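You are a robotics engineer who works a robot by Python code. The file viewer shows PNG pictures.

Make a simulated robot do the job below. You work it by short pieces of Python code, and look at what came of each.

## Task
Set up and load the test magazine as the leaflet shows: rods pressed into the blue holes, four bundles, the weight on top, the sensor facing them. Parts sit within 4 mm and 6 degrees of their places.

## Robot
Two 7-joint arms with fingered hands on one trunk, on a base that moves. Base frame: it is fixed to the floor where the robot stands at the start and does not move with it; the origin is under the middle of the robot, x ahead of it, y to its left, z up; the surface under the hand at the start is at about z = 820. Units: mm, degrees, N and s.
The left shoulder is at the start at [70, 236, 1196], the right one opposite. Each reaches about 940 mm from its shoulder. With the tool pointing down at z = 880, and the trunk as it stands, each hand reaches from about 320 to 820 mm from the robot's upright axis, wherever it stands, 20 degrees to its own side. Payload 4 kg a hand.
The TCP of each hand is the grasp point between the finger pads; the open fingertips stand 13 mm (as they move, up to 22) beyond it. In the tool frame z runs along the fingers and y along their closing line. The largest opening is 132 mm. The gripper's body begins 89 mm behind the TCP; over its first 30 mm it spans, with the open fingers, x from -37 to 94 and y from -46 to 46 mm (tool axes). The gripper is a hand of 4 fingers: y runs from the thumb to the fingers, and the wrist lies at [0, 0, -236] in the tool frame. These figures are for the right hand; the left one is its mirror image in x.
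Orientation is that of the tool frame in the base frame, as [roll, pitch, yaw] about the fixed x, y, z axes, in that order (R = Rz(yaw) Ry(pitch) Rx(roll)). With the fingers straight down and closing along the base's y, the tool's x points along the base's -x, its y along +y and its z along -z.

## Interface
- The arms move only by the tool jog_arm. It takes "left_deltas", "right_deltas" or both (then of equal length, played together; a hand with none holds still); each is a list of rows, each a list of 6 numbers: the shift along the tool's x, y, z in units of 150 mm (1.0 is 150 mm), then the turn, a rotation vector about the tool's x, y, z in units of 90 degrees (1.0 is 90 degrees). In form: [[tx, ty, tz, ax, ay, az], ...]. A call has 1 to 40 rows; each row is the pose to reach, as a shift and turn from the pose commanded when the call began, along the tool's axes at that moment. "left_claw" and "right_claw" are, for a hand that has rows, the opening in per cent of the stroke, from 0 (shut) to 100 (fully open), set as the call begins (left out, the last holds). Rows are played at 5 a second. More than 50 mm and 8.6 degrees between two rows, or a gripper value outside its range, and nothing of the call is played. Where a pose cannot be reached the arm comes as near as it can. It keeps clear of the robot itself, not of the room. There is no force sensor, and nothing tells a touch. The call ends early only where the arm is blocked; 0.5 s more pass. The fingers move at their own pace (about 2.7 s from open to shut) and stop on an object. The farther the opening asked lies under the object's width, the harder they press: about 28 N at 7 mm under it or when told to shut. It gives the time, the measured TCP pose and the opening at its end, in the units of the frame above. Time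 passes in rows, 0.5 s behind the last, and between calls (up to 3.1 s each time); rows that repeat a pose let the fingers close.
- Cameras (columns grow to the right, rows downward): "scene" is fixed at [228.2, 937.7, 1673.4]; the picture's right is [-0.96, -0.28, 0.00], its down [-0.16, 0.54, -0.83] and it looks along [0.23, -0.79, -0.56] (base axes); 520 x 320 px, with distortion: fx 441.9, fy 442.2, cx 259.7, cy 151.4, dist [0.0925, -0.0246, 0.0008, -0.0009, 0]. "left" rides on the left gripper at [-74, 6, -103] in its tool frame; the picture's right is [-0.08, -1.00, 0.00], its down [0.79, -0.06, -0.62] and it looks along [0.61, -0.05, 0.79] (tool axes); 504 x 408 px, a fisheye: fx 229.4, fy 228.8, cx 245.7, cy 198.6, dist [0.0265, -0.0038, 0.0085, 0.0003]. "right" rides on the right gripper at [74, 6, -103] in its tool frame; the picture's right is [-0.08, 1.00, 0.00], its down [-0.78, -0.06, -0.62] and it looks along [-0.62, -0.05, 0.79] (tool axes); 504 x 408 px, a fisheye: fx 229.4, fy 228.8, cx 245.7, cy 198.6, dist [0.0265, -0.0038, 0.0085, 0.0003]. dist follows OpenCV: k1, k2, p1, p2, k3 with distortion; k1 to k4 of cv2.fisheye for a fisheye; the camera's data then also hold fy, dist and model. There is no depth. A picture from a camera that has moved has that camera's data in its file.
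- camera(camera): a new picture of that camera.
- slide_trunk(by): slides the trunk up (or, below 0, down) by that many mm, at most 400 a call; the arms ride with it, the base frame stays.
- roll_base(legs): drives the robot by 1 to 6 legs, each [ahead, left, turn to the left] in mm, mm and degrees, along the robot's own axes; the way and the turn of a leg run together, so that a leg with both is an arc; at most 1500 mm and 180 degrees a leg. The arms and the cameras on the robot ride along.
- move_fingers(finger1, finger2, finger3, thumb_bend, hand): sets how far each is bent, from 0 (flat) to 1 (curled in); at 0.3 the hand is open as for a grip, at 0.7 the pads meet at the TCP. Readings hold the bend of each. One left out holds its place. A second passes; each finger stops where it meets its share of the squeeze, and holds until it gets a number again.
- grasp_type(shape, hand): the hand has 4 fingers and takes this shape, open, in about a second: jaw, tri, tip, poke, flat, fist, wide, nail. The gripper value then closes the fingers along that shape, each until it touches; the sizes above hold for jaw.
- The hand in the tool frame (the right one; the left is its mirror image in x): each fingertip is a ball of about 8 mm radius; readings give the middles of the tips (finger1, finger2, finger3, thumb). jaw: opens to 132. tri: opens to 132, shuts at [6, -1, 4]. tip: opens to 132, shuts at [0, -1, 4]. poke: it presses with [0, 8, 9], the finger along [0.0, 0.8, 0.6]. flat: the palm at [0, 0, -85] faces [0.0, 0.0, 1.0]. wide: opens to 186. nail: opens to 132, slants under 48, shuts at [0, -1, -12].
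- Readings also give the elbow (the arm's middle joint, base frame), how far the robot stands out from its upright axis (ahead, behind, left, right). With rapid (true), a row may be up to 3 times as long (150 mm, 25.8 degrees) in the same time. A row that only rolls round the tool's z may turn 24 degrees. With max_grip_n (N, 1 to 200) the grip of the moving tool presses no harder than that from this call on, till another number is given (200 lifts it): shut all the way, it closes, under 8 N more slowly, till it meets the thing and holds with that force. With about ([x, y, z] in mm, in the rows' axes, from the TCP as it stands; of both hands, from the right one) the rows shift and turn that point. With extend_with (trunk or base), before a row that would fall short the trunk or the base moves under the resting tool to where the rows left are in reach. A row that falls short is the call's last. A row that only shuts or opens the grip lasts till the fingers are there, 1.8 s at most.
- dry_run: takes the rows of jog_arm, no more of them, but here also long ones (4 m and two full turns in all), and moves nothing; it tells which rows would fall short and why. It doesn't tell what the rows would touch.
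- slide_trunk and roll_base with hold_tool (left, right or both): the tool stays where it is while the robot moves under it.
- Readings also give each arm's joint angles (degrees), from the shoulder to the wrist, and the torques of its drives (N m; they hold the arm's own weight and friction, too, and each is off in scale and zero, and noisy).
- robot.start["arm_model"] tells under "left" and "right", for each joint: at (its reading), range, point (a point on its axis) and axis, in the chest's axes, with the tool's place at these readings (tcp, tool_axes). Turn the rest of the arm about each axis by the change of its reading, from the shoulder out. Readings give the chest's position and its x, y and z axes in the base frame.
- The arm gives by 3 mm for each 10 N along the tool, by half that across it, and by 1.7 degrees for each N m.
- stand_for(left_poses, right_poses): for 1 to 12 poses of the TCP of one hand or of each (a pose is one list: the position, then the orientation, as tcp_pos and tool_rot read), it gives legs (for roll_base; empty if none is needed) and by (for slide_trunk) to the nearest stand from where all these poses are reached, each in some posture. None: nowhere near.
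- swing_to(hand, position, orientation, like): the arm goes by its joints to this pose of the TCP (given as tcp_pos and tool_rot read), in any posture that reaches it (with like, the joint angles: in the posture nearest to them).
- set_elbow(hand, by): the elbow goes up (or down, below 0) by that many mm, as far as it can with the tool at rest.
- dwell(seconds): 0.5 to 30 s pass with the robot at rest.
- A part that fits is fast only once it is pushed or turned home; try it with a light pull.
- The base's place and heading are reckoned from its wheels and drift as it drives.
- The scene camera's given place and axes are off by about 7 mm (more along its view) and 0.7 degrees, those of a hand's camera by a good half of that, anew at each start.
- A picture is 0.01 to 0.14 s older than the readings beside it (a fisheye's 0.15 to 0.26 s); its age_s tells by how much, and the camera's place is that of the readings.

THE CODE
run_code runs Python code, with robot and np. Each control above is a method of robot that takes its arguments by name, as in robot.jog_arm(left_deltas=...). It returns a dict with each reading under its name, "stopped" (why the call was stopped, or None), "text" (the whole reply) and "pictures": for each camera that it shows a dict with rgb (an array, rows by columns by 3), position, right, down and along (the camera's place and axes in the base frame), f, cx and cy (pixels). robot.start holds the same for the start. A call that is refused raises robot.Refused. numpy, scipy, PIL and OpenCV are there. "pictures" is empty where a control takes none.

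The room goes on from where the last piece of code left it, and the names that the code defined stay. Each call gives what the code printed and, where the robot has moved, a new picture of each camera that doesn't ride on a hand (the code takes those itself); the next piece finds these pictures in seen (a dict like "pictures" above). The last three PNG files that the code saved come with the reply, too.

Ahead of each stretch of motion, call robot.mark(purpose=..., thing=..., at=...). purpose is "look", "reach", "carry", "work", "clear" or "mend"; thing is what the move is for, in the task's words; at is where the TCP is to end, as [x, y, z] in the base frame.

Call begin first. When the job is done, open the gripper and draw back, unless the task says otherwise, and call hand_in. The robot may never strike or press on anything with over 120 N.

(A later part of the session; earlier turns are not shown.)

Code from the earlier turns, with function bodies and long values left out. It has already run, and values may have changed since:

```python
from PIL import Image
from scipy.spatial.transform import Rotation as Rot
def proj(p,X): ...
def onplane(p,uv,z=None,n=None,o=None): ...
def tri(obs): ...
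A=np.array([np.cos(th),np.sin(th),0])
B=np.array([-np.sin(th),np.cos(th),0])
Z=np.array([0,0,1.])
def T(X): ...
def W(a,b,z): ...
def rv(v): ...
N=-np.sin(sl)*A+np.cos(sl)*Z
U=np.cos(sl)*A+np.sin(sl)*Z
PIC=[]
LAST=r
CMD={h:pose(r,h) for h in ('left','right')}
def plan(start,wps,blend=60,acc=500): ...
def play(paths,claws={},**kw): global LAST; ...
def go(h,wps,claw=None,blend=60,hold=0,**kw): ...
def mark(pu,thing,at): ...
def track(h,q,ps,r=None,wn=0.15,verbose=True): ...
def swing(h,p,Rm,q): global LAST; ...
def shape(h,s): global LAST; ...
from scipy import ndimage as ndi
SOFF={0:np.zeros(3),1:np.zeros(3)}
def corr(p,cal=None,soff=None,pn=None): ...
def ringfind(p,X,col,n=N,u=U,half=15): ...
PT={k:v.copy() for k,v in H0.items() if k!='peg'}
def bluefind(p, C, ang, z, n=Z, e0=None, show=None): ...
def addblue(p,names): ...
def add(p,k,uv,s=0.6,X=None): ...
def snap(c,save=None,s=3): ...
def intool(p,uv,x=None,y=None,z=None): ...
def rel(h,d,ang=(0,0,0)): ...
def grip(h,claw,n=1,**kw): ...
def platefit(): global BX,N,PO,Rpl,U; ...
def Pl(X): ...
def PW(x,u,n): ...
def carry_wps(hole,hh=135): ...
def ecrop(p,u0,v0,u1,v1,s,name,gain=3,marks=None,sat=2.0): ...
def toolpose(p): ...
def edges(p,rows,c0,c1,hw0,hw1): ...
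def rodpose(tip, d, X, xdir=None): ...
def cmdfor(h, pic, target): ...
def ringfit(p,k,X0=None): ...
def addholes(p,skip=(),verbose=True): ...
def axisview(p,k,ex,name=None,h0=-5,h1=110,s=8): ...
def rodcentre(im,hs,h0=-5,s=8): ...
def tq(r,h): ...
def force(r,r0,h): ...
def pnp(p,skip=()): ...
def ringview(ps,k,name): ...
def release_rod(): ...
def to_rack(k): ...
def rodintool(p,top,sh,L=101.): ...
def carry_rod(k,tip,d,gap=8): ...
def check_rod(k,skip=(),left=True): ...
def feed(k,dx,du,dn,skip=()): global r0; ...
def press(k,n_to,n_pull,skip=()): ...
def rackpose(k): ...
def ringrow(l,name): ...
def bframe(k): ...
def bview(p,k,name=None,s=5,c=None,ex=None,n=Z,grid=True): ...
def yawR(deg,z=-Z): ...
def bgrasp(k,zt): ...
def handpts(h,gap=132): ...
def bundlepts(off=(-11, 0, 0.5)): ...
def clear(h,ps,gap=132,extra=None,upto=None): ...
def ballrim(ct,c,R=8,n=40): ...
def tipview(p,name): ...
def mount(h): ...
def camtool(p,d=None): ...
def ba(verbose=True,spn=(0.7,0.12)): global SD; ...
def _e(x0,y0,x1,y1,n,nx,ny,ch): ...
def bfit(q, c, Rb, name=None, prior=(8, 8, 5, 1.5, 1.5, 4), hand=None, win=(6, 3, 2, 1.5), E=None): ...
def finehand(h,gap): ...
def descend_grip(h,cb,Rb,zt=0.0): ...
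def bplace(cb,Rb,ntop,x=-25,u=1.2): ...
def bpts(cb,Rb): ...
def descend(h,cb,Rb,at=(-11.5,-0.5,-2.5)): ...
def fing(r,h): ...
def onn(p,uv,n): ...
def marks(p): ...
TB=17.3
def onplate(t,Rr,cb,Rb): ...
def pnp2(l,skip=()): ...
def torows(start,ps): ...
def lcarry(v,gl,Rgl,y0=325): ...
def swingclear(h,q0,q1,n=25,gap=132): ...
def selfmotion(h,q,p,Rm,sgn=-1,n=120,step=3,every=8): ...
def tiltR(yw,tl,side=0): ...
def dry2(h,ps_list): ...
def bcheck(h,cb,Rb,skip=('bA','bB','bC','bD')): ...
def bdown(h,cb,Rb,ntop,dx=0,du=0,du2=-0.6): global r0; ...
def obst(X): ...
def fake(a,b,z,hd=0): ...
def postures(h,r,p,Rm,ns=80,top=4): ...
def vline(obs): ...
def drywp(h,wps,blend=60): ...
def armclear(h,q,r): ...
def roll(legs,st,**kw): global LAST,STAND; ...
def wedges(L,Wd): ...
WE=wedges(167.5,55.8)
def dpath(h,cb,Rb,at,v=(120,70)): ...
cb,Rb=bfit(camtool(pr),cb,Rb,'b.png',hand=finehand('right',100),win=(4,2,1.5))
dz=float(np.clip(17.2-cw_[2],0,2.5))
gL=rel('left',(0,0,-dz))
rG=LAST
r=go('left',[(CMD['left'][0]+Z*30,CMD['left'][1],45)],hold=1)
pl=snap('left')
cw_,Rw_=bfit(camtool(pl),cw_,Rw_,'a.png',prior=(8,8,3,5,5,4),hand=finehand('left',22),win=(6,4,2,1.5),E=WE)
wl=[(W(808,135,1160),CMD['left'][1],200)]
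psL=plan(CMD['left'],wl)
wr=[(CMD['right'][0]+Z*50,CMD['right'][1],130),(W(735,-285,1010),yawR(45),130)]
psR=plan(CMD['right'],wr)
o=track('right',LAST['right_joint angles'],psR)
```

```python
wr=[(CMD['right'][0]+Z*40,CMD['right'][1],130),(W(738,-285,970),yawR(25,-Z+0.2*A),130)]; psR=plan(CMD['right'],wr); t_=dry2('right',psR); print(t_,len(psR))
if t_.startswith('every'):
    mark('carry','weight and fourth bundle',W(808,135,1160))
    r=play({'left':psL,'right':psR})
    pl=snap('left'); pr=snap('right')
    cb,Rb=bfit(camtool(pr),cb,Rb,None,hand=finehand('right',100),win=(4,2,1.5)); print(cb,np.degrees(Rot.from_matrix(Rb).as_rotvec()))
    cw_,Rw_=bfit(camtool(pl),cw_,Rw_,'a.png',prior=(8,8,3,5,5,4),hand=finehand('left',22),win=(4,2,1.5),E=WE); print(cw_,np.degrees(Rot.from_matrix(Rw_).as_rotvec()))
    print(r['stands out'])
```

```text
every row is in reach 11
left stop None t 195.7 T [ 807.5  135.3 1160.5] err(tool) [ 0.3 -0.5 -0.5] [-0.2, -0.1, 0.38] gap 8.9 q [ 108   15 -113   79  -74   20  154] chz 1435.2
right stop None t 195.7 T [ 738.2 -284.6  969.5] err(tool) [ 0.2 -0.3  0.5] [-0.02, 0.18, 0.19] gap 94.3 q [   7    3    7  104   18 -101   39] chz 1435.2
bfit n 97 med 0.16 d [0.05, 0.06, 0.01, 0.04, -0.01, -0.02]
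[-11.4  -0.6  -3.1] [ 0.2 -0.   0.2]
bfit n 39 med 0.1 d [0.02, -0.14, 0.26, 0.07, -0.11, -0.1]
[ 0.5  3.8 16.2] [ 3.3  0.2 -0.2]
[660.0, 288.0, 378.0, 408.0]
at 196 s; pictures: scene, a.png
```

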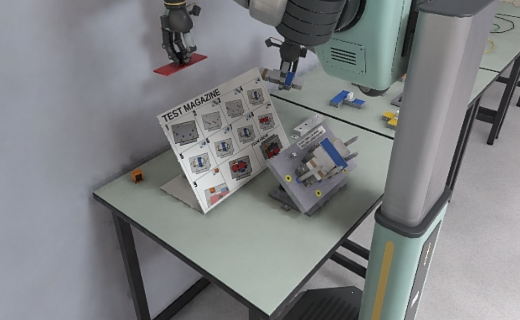

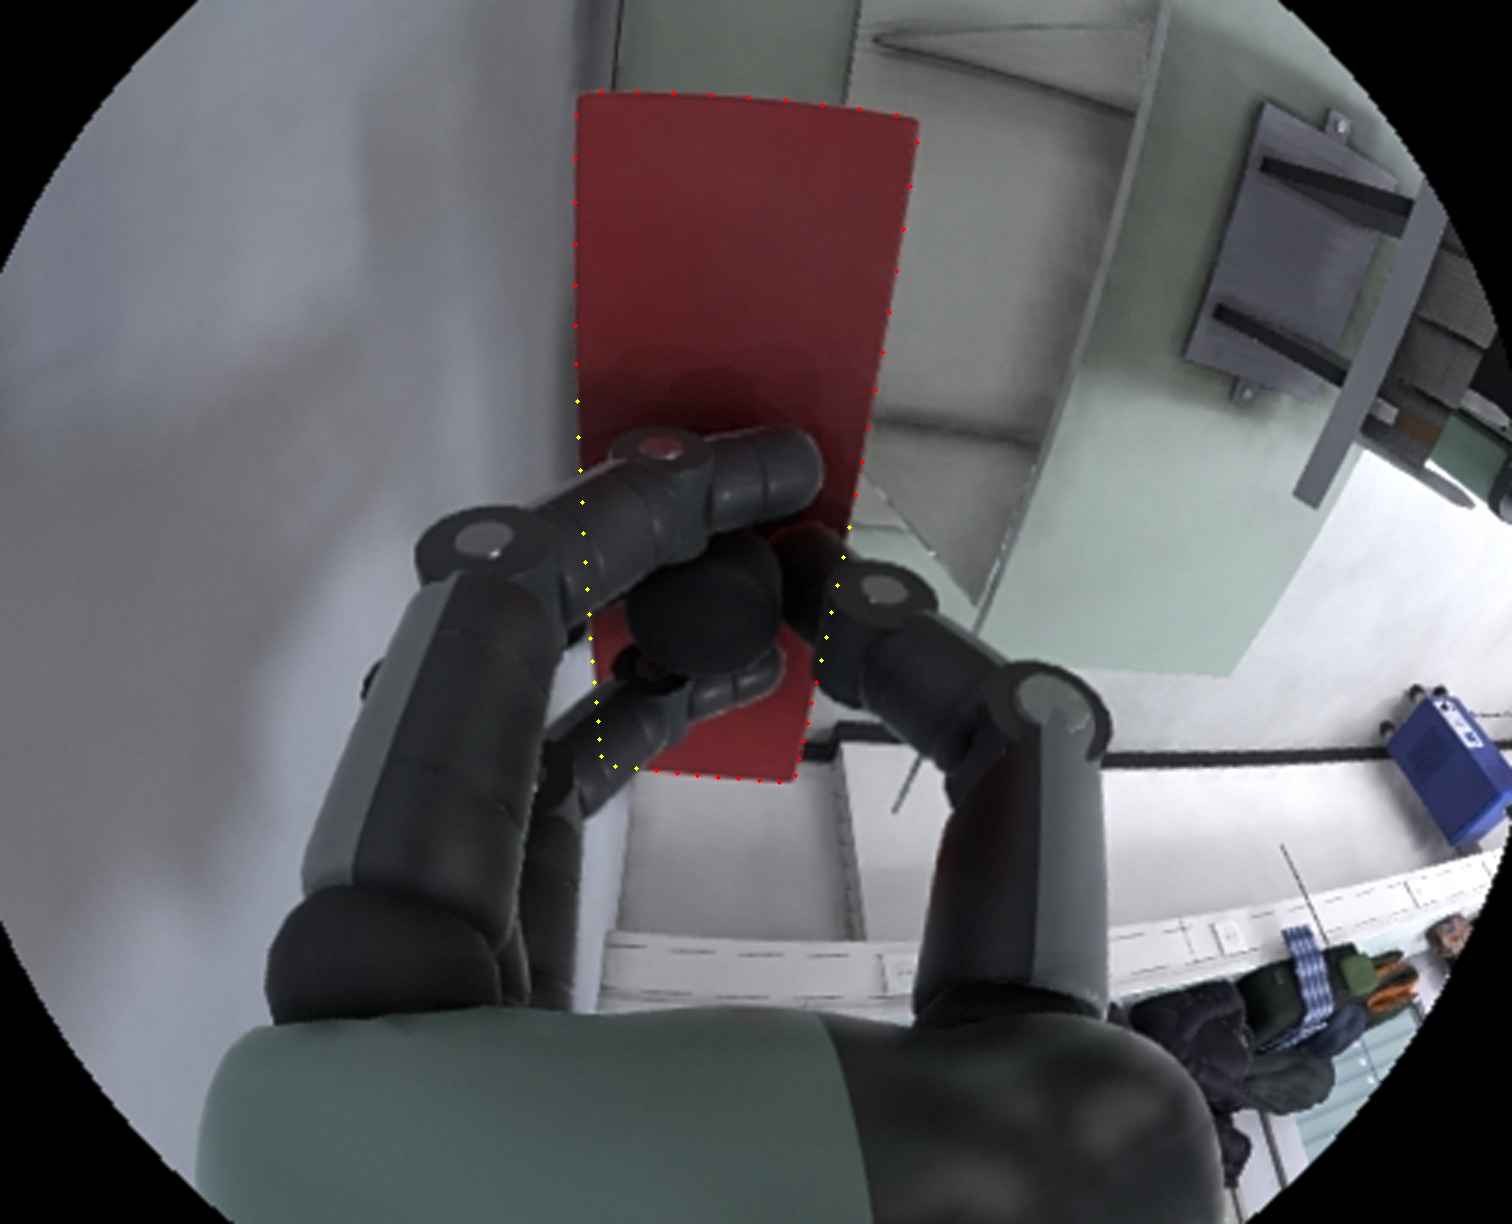

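```python
mark('carry','fourth bundle',W(452,-326,970))
r=roll([[-288,-41,0]],3)
pl=snap('left','a.png'); pr=snap('right','b.png'); print(pl['id'],pr['id'])
cb,Rb=bfit(camtool(pr),cb,Rb,None,hand=finehand('right',100),win=(4,2,1.5)); print(cb,np.degrees(Rot.from_matrix(Rb).as_rotvec()))
cw_,Rw_=bfit(camtool(pl),cw_,Rw_,None,prior=(8,8,3,5,5,4),hand=finehand('left',22),win=(4,2,1.5),E=WE); print(cw_,np.degrees(Rot.from_matrix(Rw_).as_rotvec()))
```

```text
None [-72.9, 28.7, -23.0] [-78.3  -2.1   0. ] 198.3 [-68.1, 26.2, 1435.2]
left [ 522.5   93.3 1159.7] [ 108   15 -113   79  -74   20  154]
right [ 452.8 -328.2  970.8] [   7    3    7  104   18 -101   38]
91 92
bfit n 103 med 0.15 d [0.08, 0.02, -0.43, -0.35, -0.69, -0.03]
[-11.3  -0.5  -3.5] [-0.2 -0.7  0.2]
bfit n 39 med 0.1 d [-0.04, -0.08, 0.05, -0.33, 0.04, 0.06]
[ 0.5  3.8 16.3] [ 2.9  0.3 -0.1]
at 198 s; pictures: scene, a.png, b.png
```

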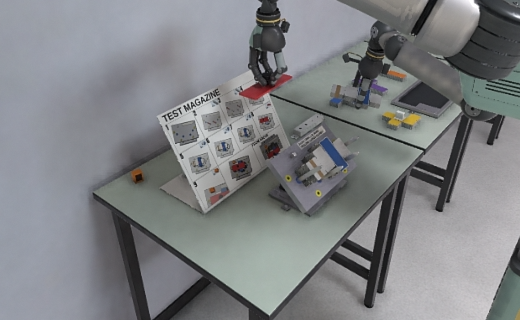

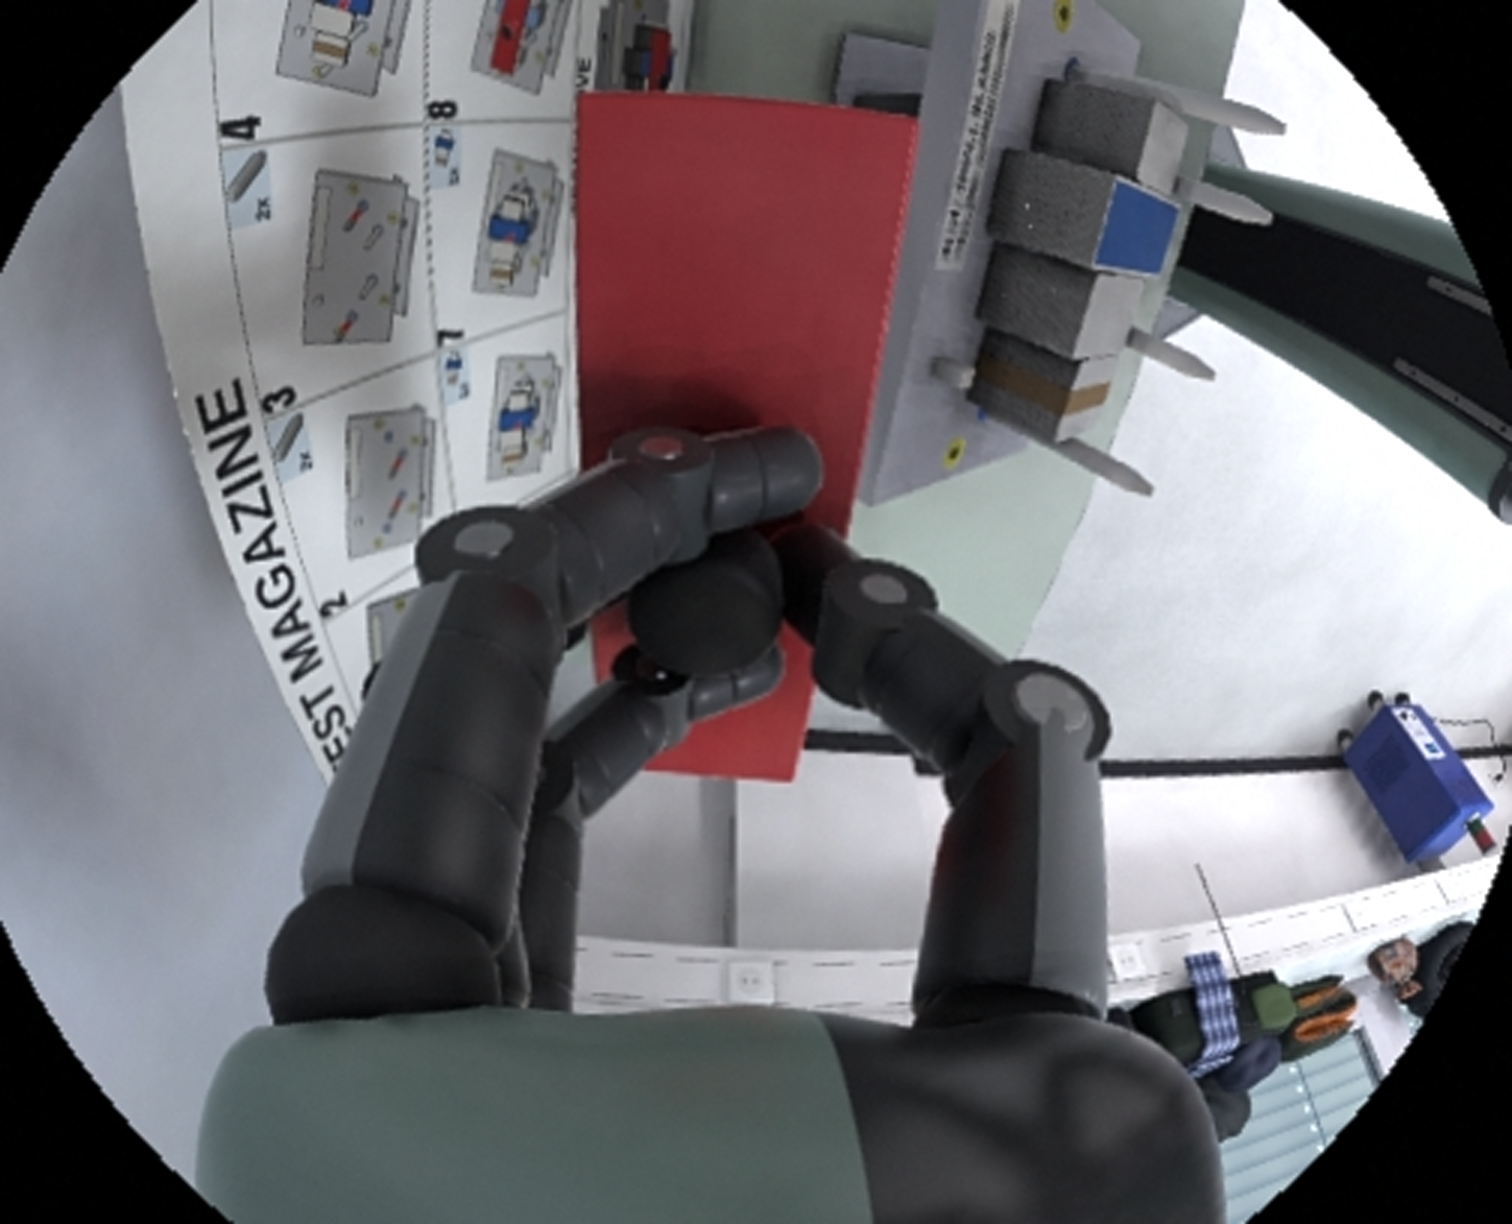

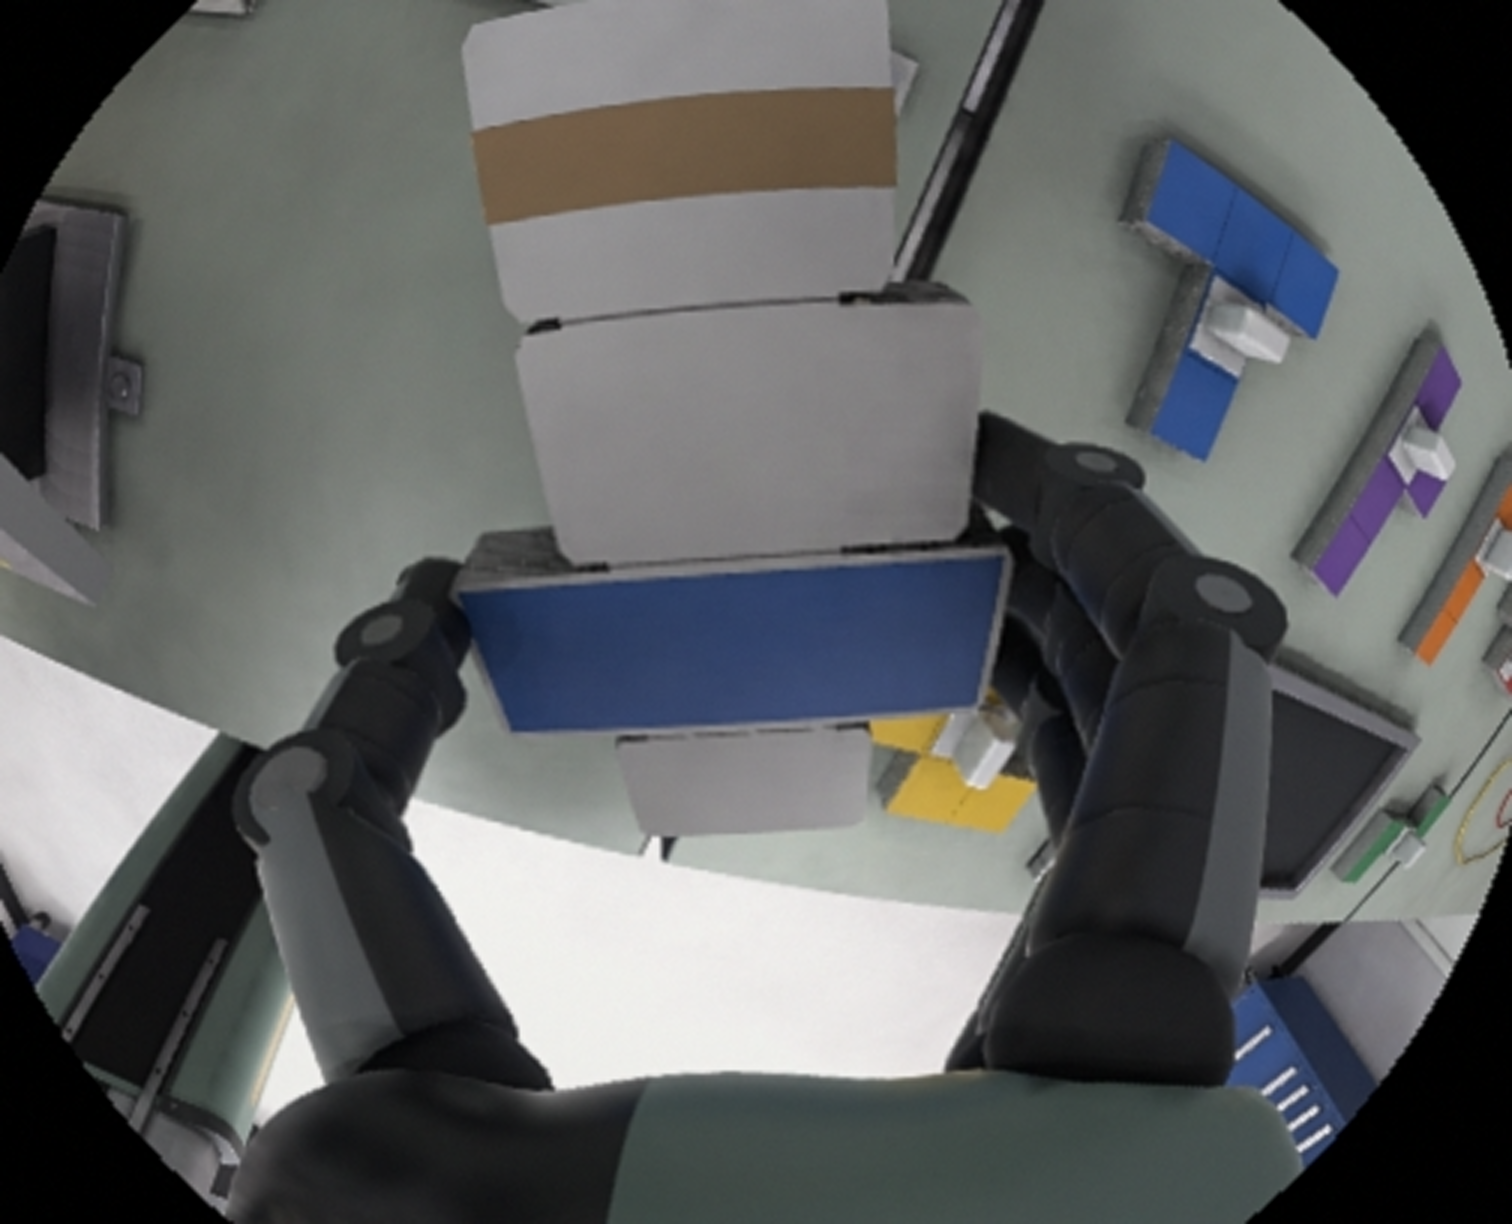

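```python
pl=snap('left'); p66=PIC[66]
def ringuv(p,guess,r=7):
    u,v=np.round(guess).astype(int); a=p['rgb'][max(0,v-r-3):v+r+4,u-r:u+r+1].astype(float); w=np.clip((a[...,0]+a[...,1])/2-a[...,2]-20,0,None)
    w=ndi.binary_fill_holes(w>w.max()*0.45).astype(float); yy,xx=np.mgrid[:w.shape[0],:w.shape[1]]
    return np.array([(w*xx).sum()/w.sum()+u-r,(w*yy).sum()/w.sum()+max(0,v-r-3)])
for p in (p66,pl):
    q=corr(p)
    for k in ('yA','yD'):
        g=proj(q,PT[k]); print(p['id'],k,g.round(2),ringuv(p,g).round(2) if 4<g[1] else None)
    print([proj(q,PT[k]+N*101-U*3.2).round(1) for k in ('bA','bB','bC','bD')])
ecrop(pl,300,0,440,180,7,'a.png',gain=1.5,sat=1.3,marks=[proj(corr(pl),PT[k]+N*101-U*3.2) for k in ('bA','bB','bC','bD')]+[proj(corr(pl),PT[k]) for k in ('yA','yD')])
ecrop(p66,300,0,440,180,7,'b.png',gain=1.5,sat=1.3,marks=[proj(corr(p66),PT[k]+N*101-U*3.2) for k in ('bA','bB','bC','bD')]+[proj(corr(p66),PT[k]) for k in ('yA','yD')])
```

```text
66 yA [318.7 142.7] [317.7 142.7]
66 yD [361.1  -4.5] None
[array([385. , 156.7]), array([406.4, 118.4]), array([426.2,  67.1]), array([431.8,  36.3])]
93 yA [319.2 149.6] [317.6 150.6]
93 yD [356.1   2.7] None
[array([384.2, 161.9]), array([404.8, 123.1]), array([423.1,  71.5]), array([427.5,  41.4])]
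at 198 s; pictures: a.png, b.png
```

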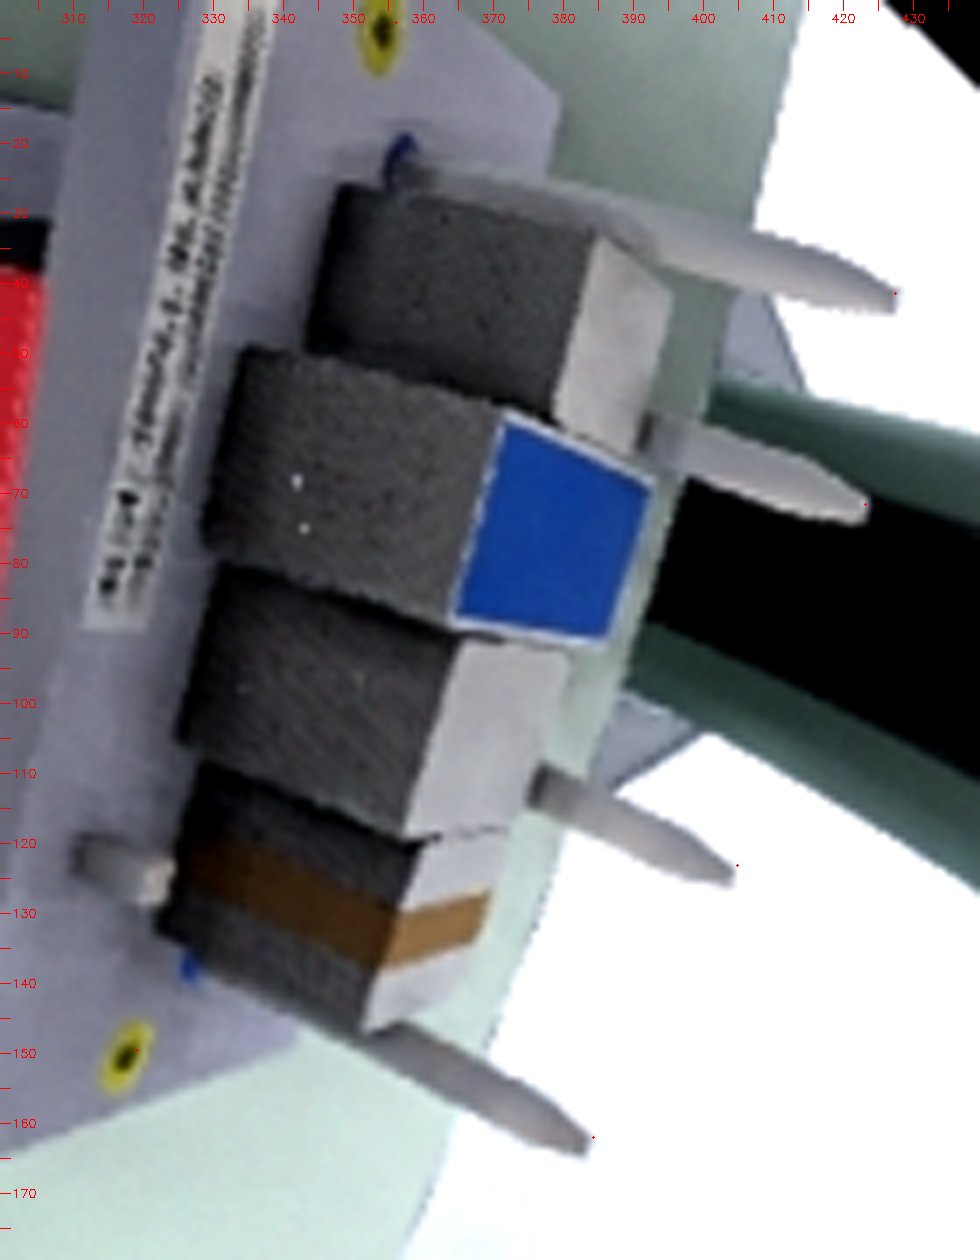

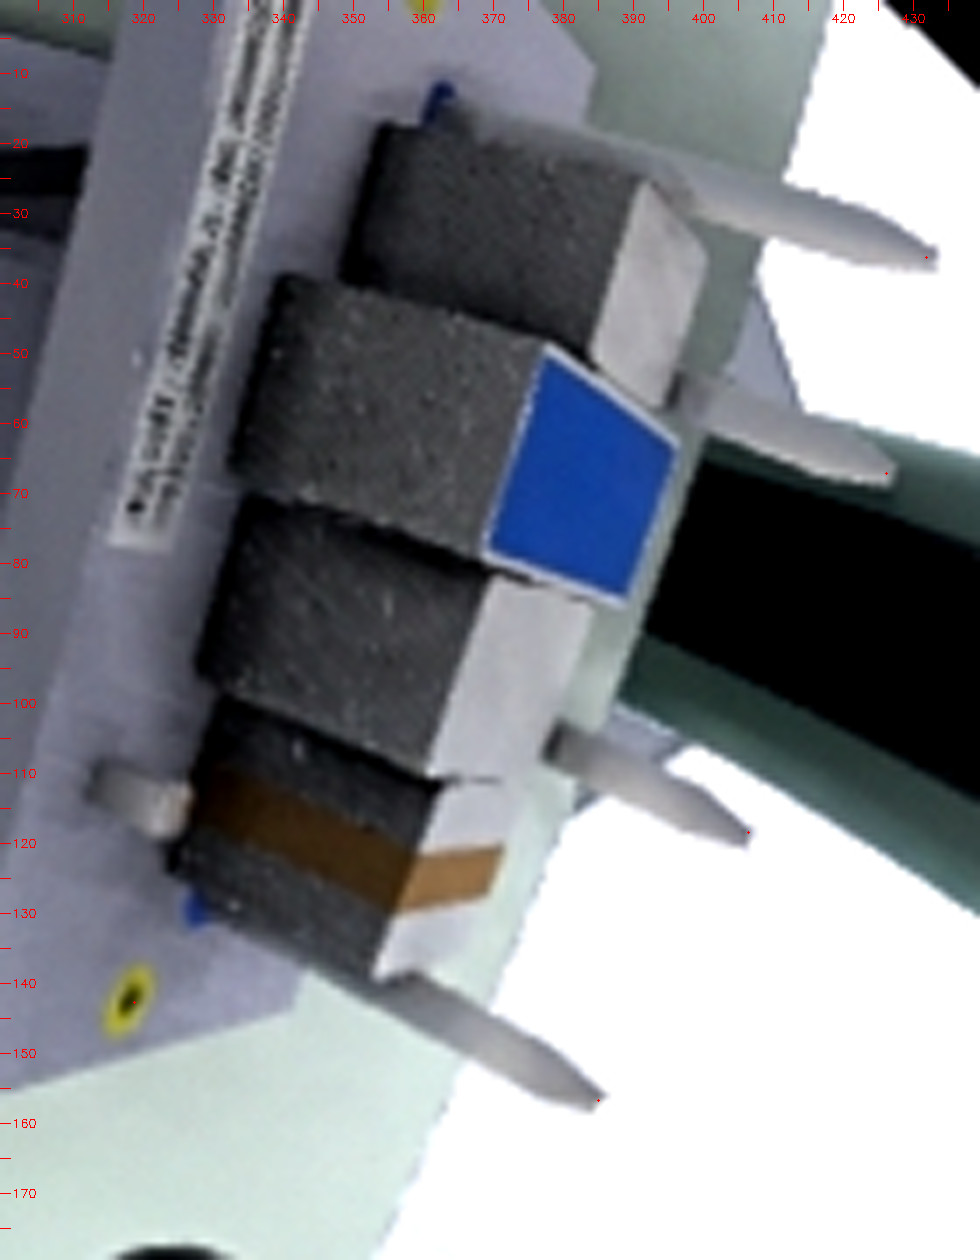

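```python
OFF=A*1.3+B*1.7; SOFF[3]=np.r_[-OFF[:2],0]
pr=snap('right'); cb,Rb=bfit(camtool(pr),cb,Rb,None,hand=finehand('right',100),win=(4,2,1.5)); print(cb,np.degrees(Rot.from_matrix(Rb).as_rotvec()))
cb=np.array([-11.4,-0.55,-3.1]); Rb=rv(np.radians([0.1,0,0.2]))
gl,Rgl=bplace(cb,Rb,108+TB,u=0.0); gl=gl+OFF; print(T(gl),Pl(gl))
wr=[(W(380,-220,1040),tiltR(55,25),220),(gl+N*22-BX*50+U*10,Rgl,160),(gl,Rgl,90)]
psR=plan(CMD['right'],wr); print(len(psR),dry2('right',psR)); clear('right',psR,100,bpts(cb,Rb)); clear('right',psR[:-3],100,bpts(cb,Rb))
o=track('right',LAST['right_joint angles'],psR)
# distance to the left hand and its load
Pl_,rl_=handpts('left',26); XL=np.r_[Pl_,[[x,y,18] for x in (-84,0,84) for y in (-28,28)]]@CMD['left'][1].T+CMD['left'][0]
P_,r_=handpts('right',100); P_=np.r_[P_,bpts(cb,Rb)]
print(min(np.linalg.norm((P_@Rm.T+p)[:,None]-XL[None],axis=2).min() for p,Rm in psR))
```

```text
bfit n 103 med 0.13 d [-0.02, -0.03, 0.02, -0.04, 0.01, 0.02]
[-11.3  -0.6  -3.5] [-0.2 -0.7  0.2]
[ 298.2   31.3 1013.3] [-11.9   1.5 121.4]
20 every row is in reach
20 {'hand': {'plate': (94, 10), 'rods': (23, 16), 'leaf': (250, 0), 'table': (133, 0), 'wall': (372, 0)}, 'load': {'plate': (66, 5), 'rods': (8, 19), 'leaf': (189, 1), 'table': (125, 0), 'wall': (339, 0)}}
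17 {'hand': {'plate': (94, 10), 'rods': (23, 16), 'leaf': (250, 0), 'table': (133, 0), 'wall': (372, 0)}, 'load': {'plate': (66, 5), 'rods': (16, 12), 'leaf': (189, 1), 'table': (125, 0), 'wall': (339, 0)}}
[[   6    3    7  105   18 -101   37    0  115]
 [   0    3    2  115   19 -101   34    0  120]
 [  -5    6   -5  125   19  -99   32    0  124]
 [  -9   14  -15  133   18  -96   36    0  128]
 [  -7   25  -28  136   13  -93   51    0  116]
 [   3   35  -45  137    3  -93   72    0  111]
 [  16   37  -62  136   -9  -97   90    0  106]
 [  25   32  -74  134  -19 -101  101    0   89]
 [  30   25  -81  130  -23 -105  105    0   81]
 [  32   20  -85  124  -22 -104  107    0   93]]
[  33   19  -86  122  -21 -104  107    0   97]
139.70210634209388
at 198 s; pictures: scene
```

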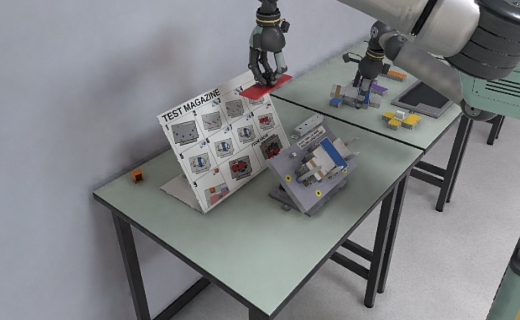

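```python
mark('carry','fourth bundle',gl-N*53)
r=play({'right':psR+[psR[-1]]*2})
p,cb,Rb=bcheck('right',cb,Rb)
```

```text
right stop None t 202.9 T [ 300.3   32.  1012.3] err(tool) [0.7 1.  2.1] [-0.04, -0.02, 0.27] gap 92.7 q [  29   17  -80  122  -32 -105  112] chz 1434.9
95 right []
bfit n 102 med 0.13 d [0.49, 0.02, -0.34, -0.16, -0.98, -0.14]
in hand [-10.9  -0.5  -3.4] [-0.1 -1.   0.1]
pic (array([-23.4,   0.8, 122.3]), [-0.3, -0.97, 0.11])
cmd (array([-22.8,   1. , 124.8]), [-0.16, -0.98, -0.14])
read (array([-22.1,   1.9, 122.7]), [-0.2, -1.0, 0.13])
at 203 s; pictures: scene, a.png
```

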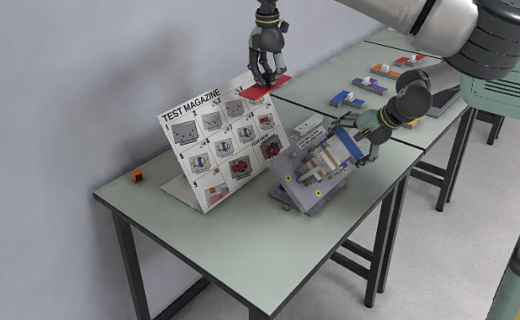

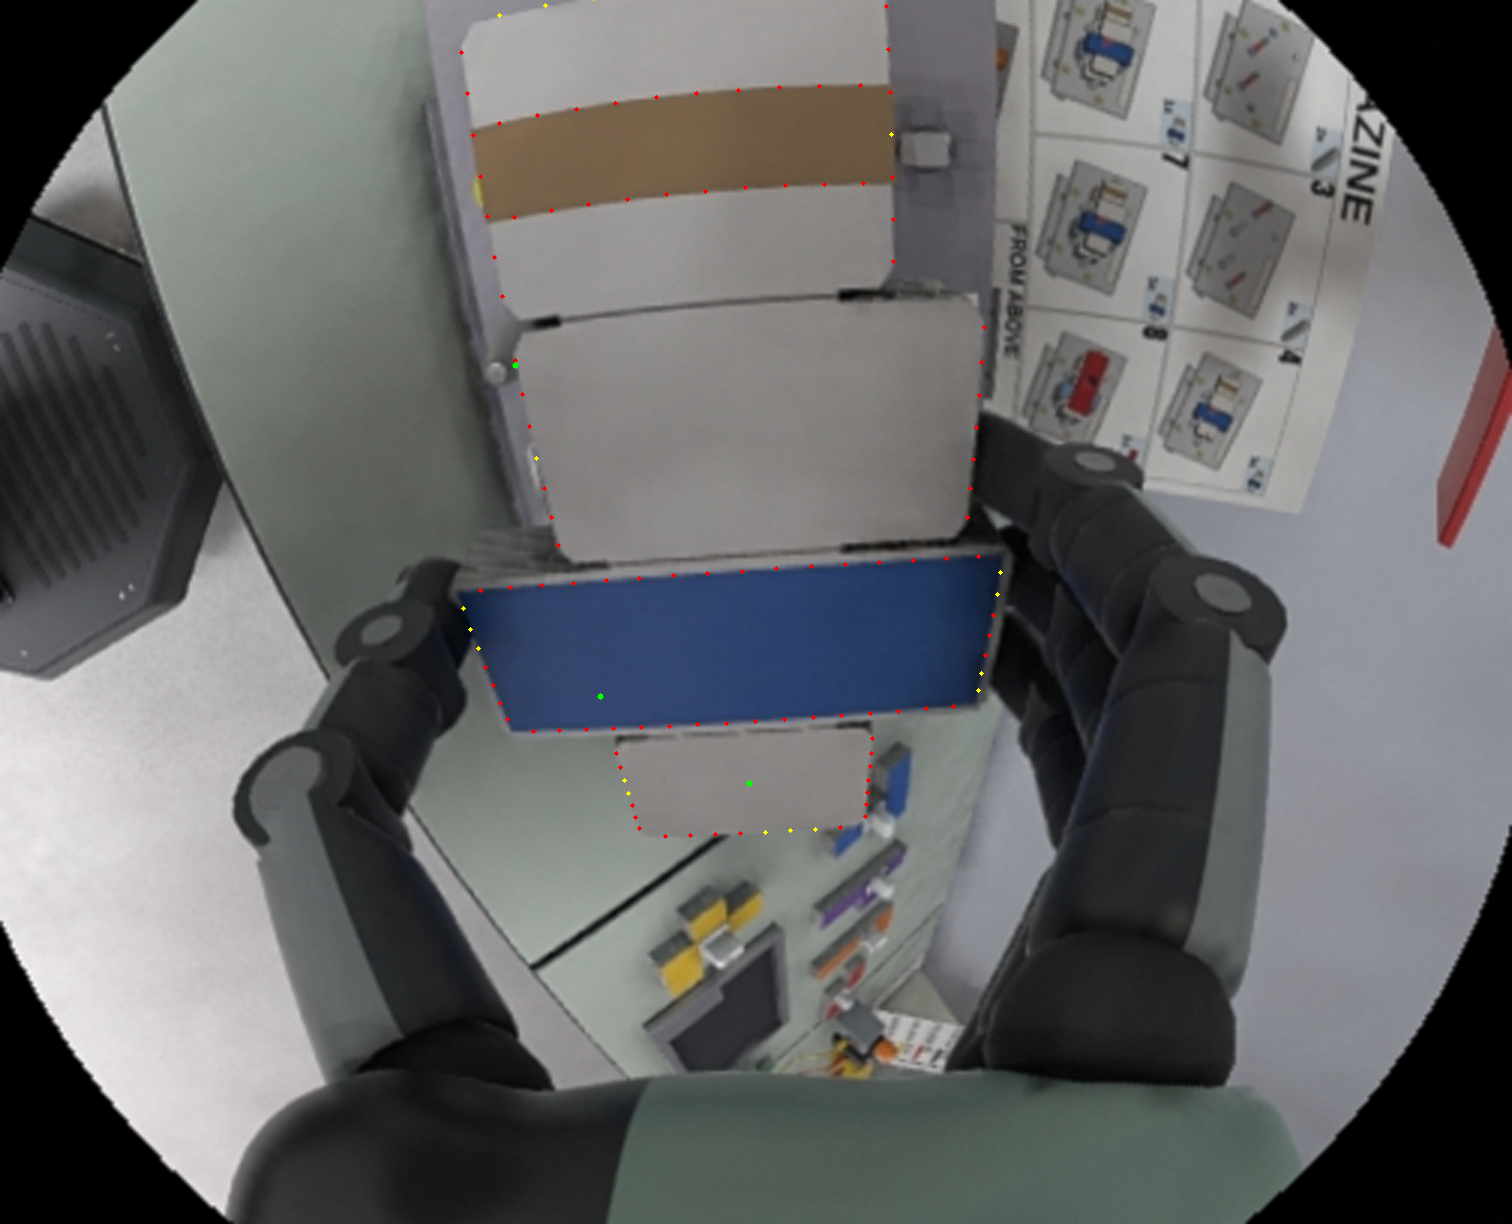

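```python
p=snap('right'); pl=snap('left'); print(p['id'])
p45=PIC[45]
ecrop(p,150,108,182,140,20,'t1.png',gain=2,sat=1); ecrop(p45,150,108,182,140,20,'t2.png',gain=2,sat=1)
ecrop(p,293,34,325,66,20,'t3.png',gain=2,sat=1); ecrop(p45,293,34,325,66,20,'t4.png',gain=2,sat=1)
Image.fromarray(np.vstack([np.hstack([np.array(Image.open(f't{i}.png')) for i in (1,2)]),np.hstack([np.array(Image.open(f't{i}.png')) for i in (3,4)])])).save('a.png')
ecrop(pl,300,0,504,200,6,'b.png',gain=1.3,sat=1.3)
print(Pl(corr(p)['position']),Pl(corr(p45)['position']))
```

```text
96
[ 63.8   6.8 219.3] [ 63.6   6.2 219.7]
at 203 s; pictures: t4.png, a.png, b.png
```

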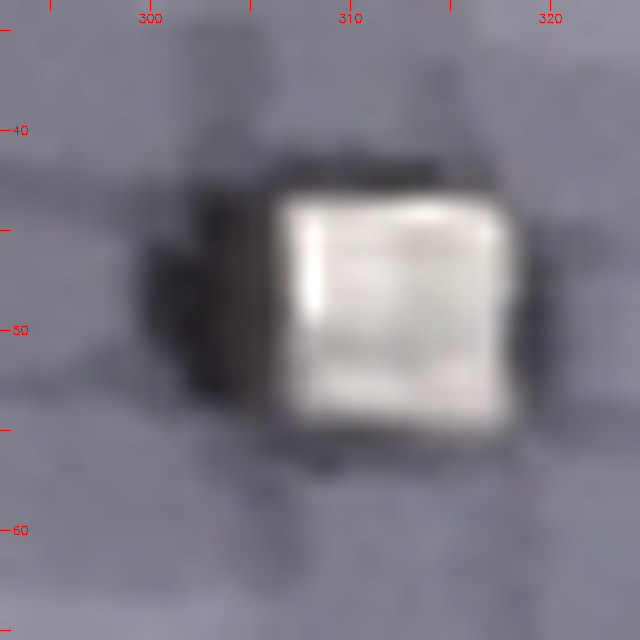

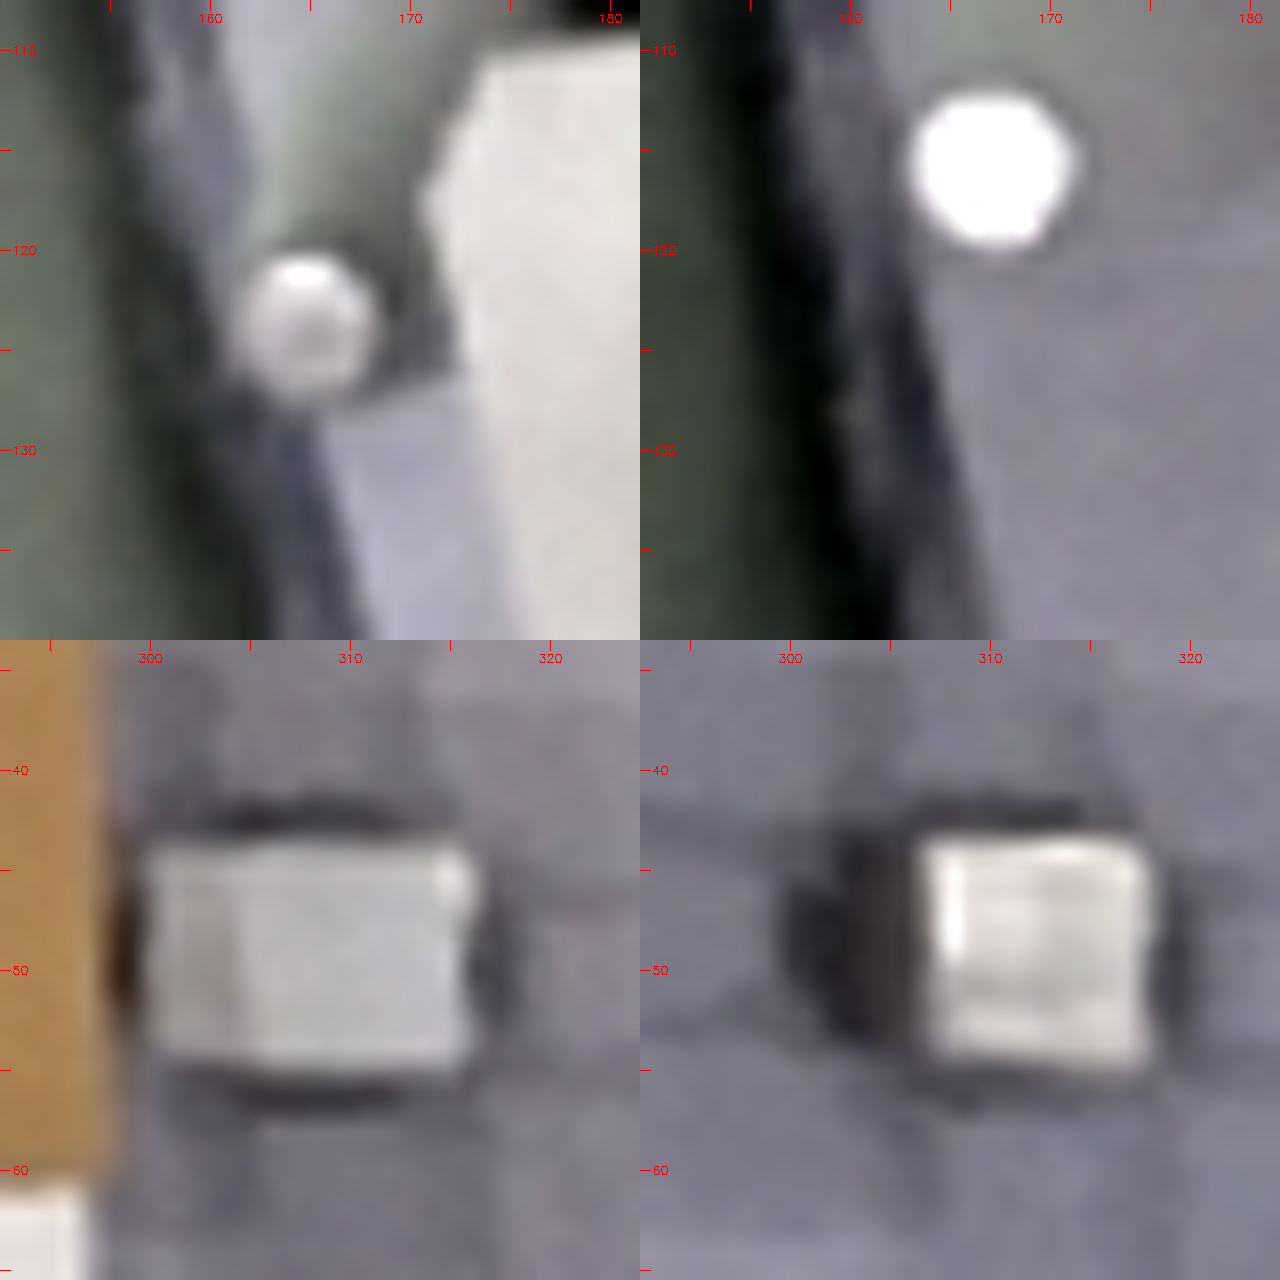

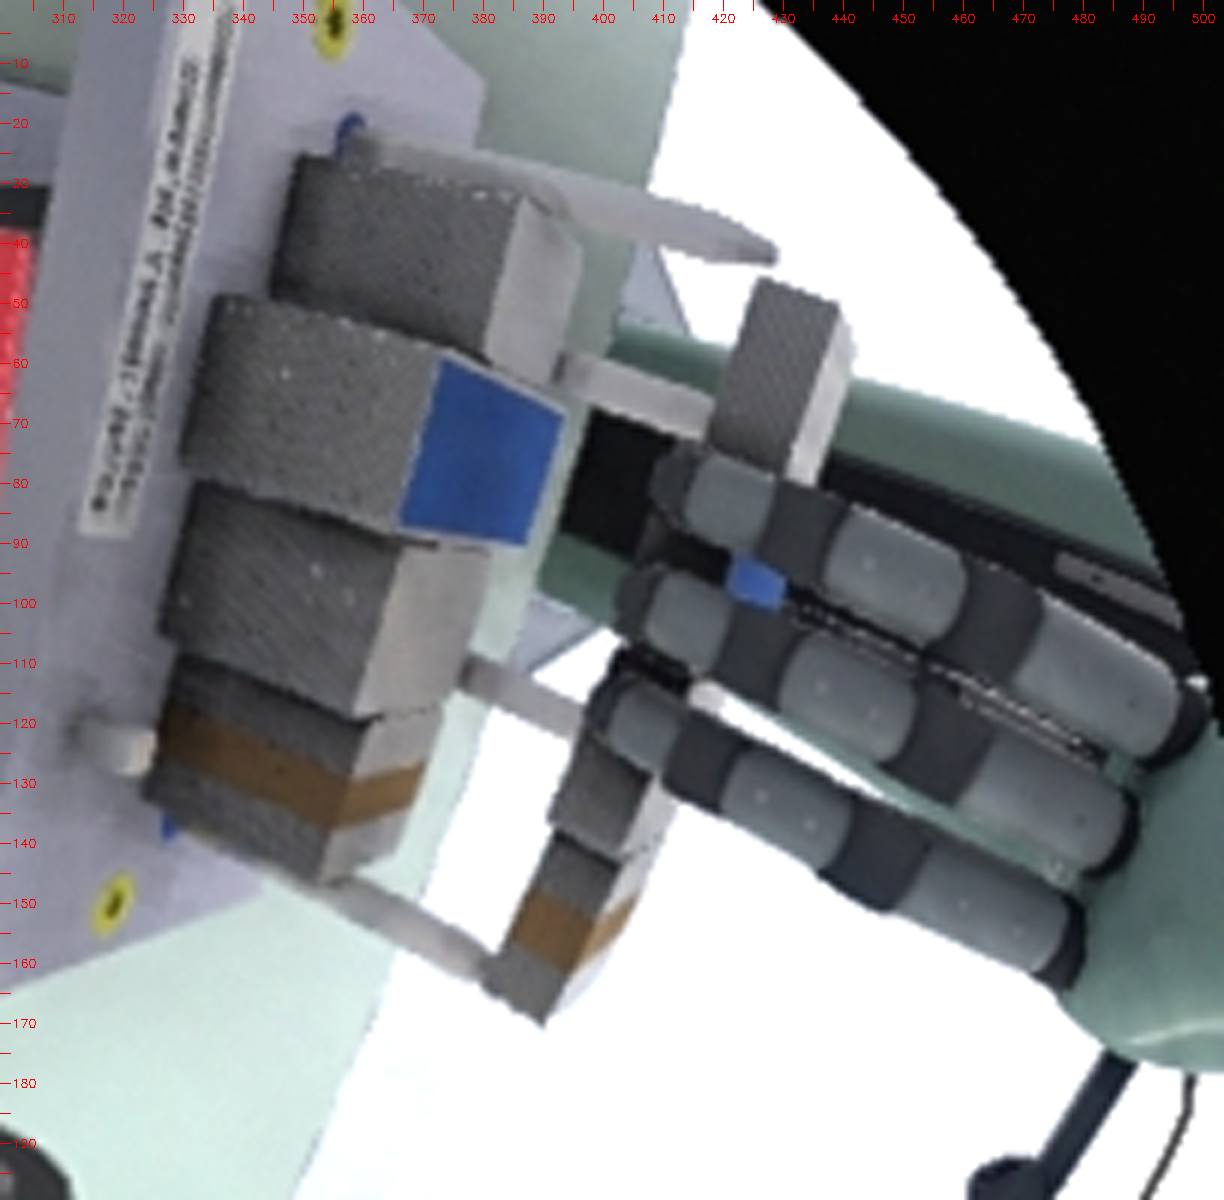

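```python
def atn(p,uv,n): return Pl(onplane(corr(p),uv,n=N,o=PO+N*n))
print('45 tip',atn(p45,(167.1,116.0),101),'peg',atn(p45,(312.3,48.8),16))
print('96 tip',atn(p,(164.8,123.8),101),'peg',atn(p,(310.2,49.2),16))
p63=PIC[63]
for k,uv in (('bD',(790/3-.33,117/3-.33)),('bC',(929/3-.33,319/3-.33)),('bB',(858/3-.33,628/3-.33)),('bA',(715/3-.33,754/3-.33))): print('63',k,atn(p63,uv,101),Pl(PT[k]))
print('63 peg',atn(p63,(186.8,175.1),16))
X,e=tri([(corr(p45),(312.3,48.8)),(corr(p63),(186.8,175.1))]); print(Pl(X),e)
X,e=tri([(corr(p),(164.8,123.8)),(corr(p63),(858/3-.33,628/3-.33))]); print(Pl(X),e)
X,e=tri([(corr(p),(164.8,123.8)),(corr(PIC[93]),(404.3,125))]); print(Pl(X),e)
ecrop(p63,225,165,305,260,12,'a.png',gain=2.5,sat=1)
```

```text
45 tip [ 30.9 -36.4 101. ] peg [62.5 64.3 16. ]
96 tip [ 29.2 -38.2 101. ] peg [61.4 64.3 16. ]
63 bD [-92.6  -3.3 101. ] [-92.1   0.1  -0. ]
63 bC [-54.  -38.1 101. ] [-53.8 -34.3  -0. ]
63 bB [ 34.5 -38.2 101. ] [ 30.1 -34.2   0.1]
63 bA [ 93.8  -1.6 101. ] [92.1 -0.1 -0. ]
63 peg [62.6 64.2 16. ]
[62.5 64.2 16.1] [0.0, 0.0]
[ 30.6 -36.6 105.6] [0.2, 0.2]
[ 30.5 -37.3 102.7] [0.8, 0.8]
at 203 s; pictures: a.png
```

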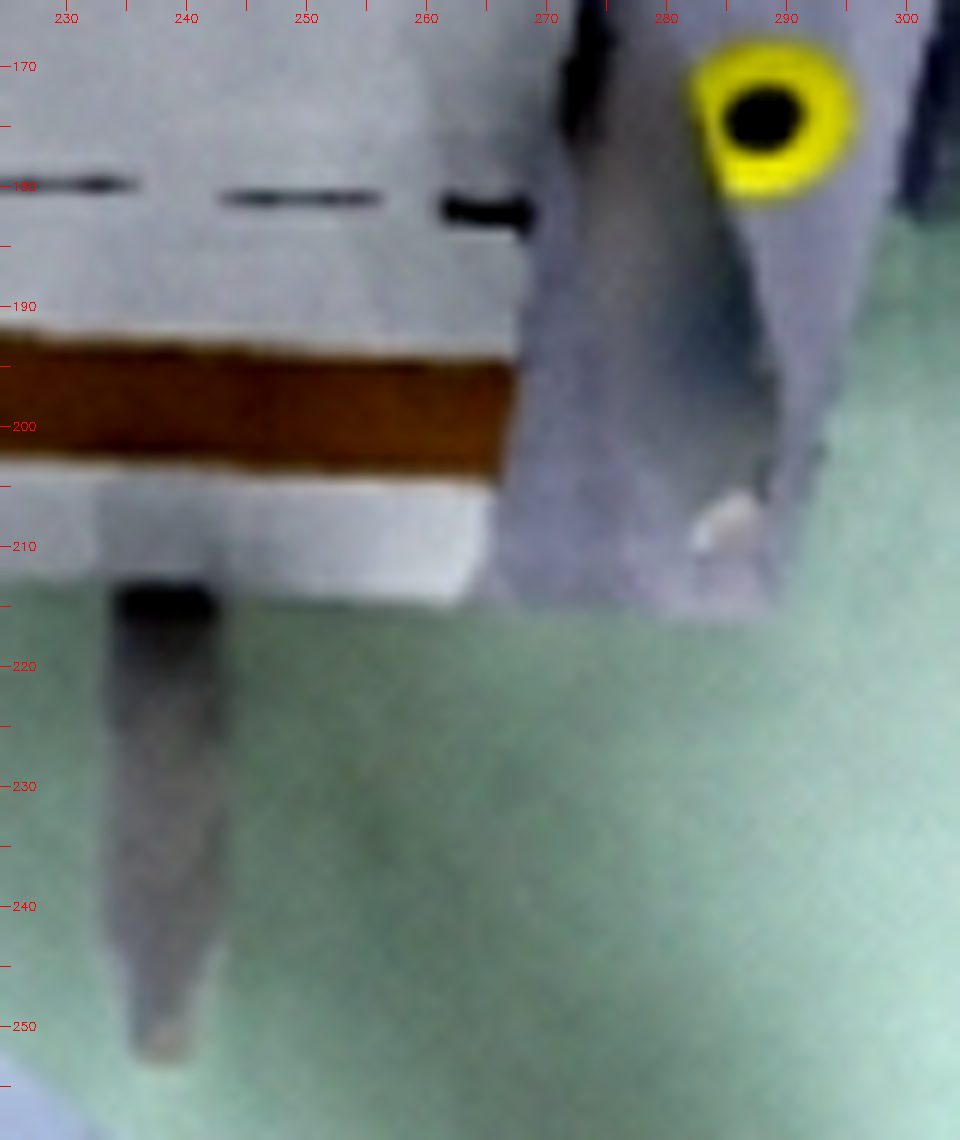

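```python
p,cb,Rb=bdown('right',cb,Rb,72.7,dx=-2.3,du=-0.6,du2=-1.2)
pl=snap('left'); ecrop(pl,300,0,504,200,6,'b.png',gain=1.3,sat=1.3)
```

```text
right stop None t 205.1 T [329.9  30.8 971.4] err(tool) [ 2.  -0.8  0.4] [-0.14, 0.19, 0.18] gap 92.7 q [ 35  19 -84 114 -33 -96 119] chz 1434.9
F [-0.3  2.4 -2.7]
[[22.7, 47.1, 5.6], [-0.3, 58.1, 4.3], [-23.0, 57.1, 5.0], [-0.3, -58.5, 4.7]] [0.46, 0.4, 0.4, 0.41] [11.61, -3.04, 5.9, 6.68, 0.72, -0.44, 0.04]
98 right ['yB r9.4 n49 e0.02']
pn [0.43, -0.94, -0.49, 0.04, 0.01, 0.03]
bfit n 103 med 0.13 d [-0.09, -0.06, 0.12, 0.04, 0.73, -0.02]
in hand [-11.   -0.6  -3.3] [-0.  -0.3  0. ]
pic (array([-25.8,  -1.1,  72.8]), [-0.15, -0.18, 0.07])
cmd (array([-25.2,  -0.9,  72.6]), [-0.12, -0.26, -0.16])
read (array([-23.2,  -1.7,  72.2]), [-0.26, -0.07, 0.03])
at 205 s; pictures: scene, a.png, b.png
```

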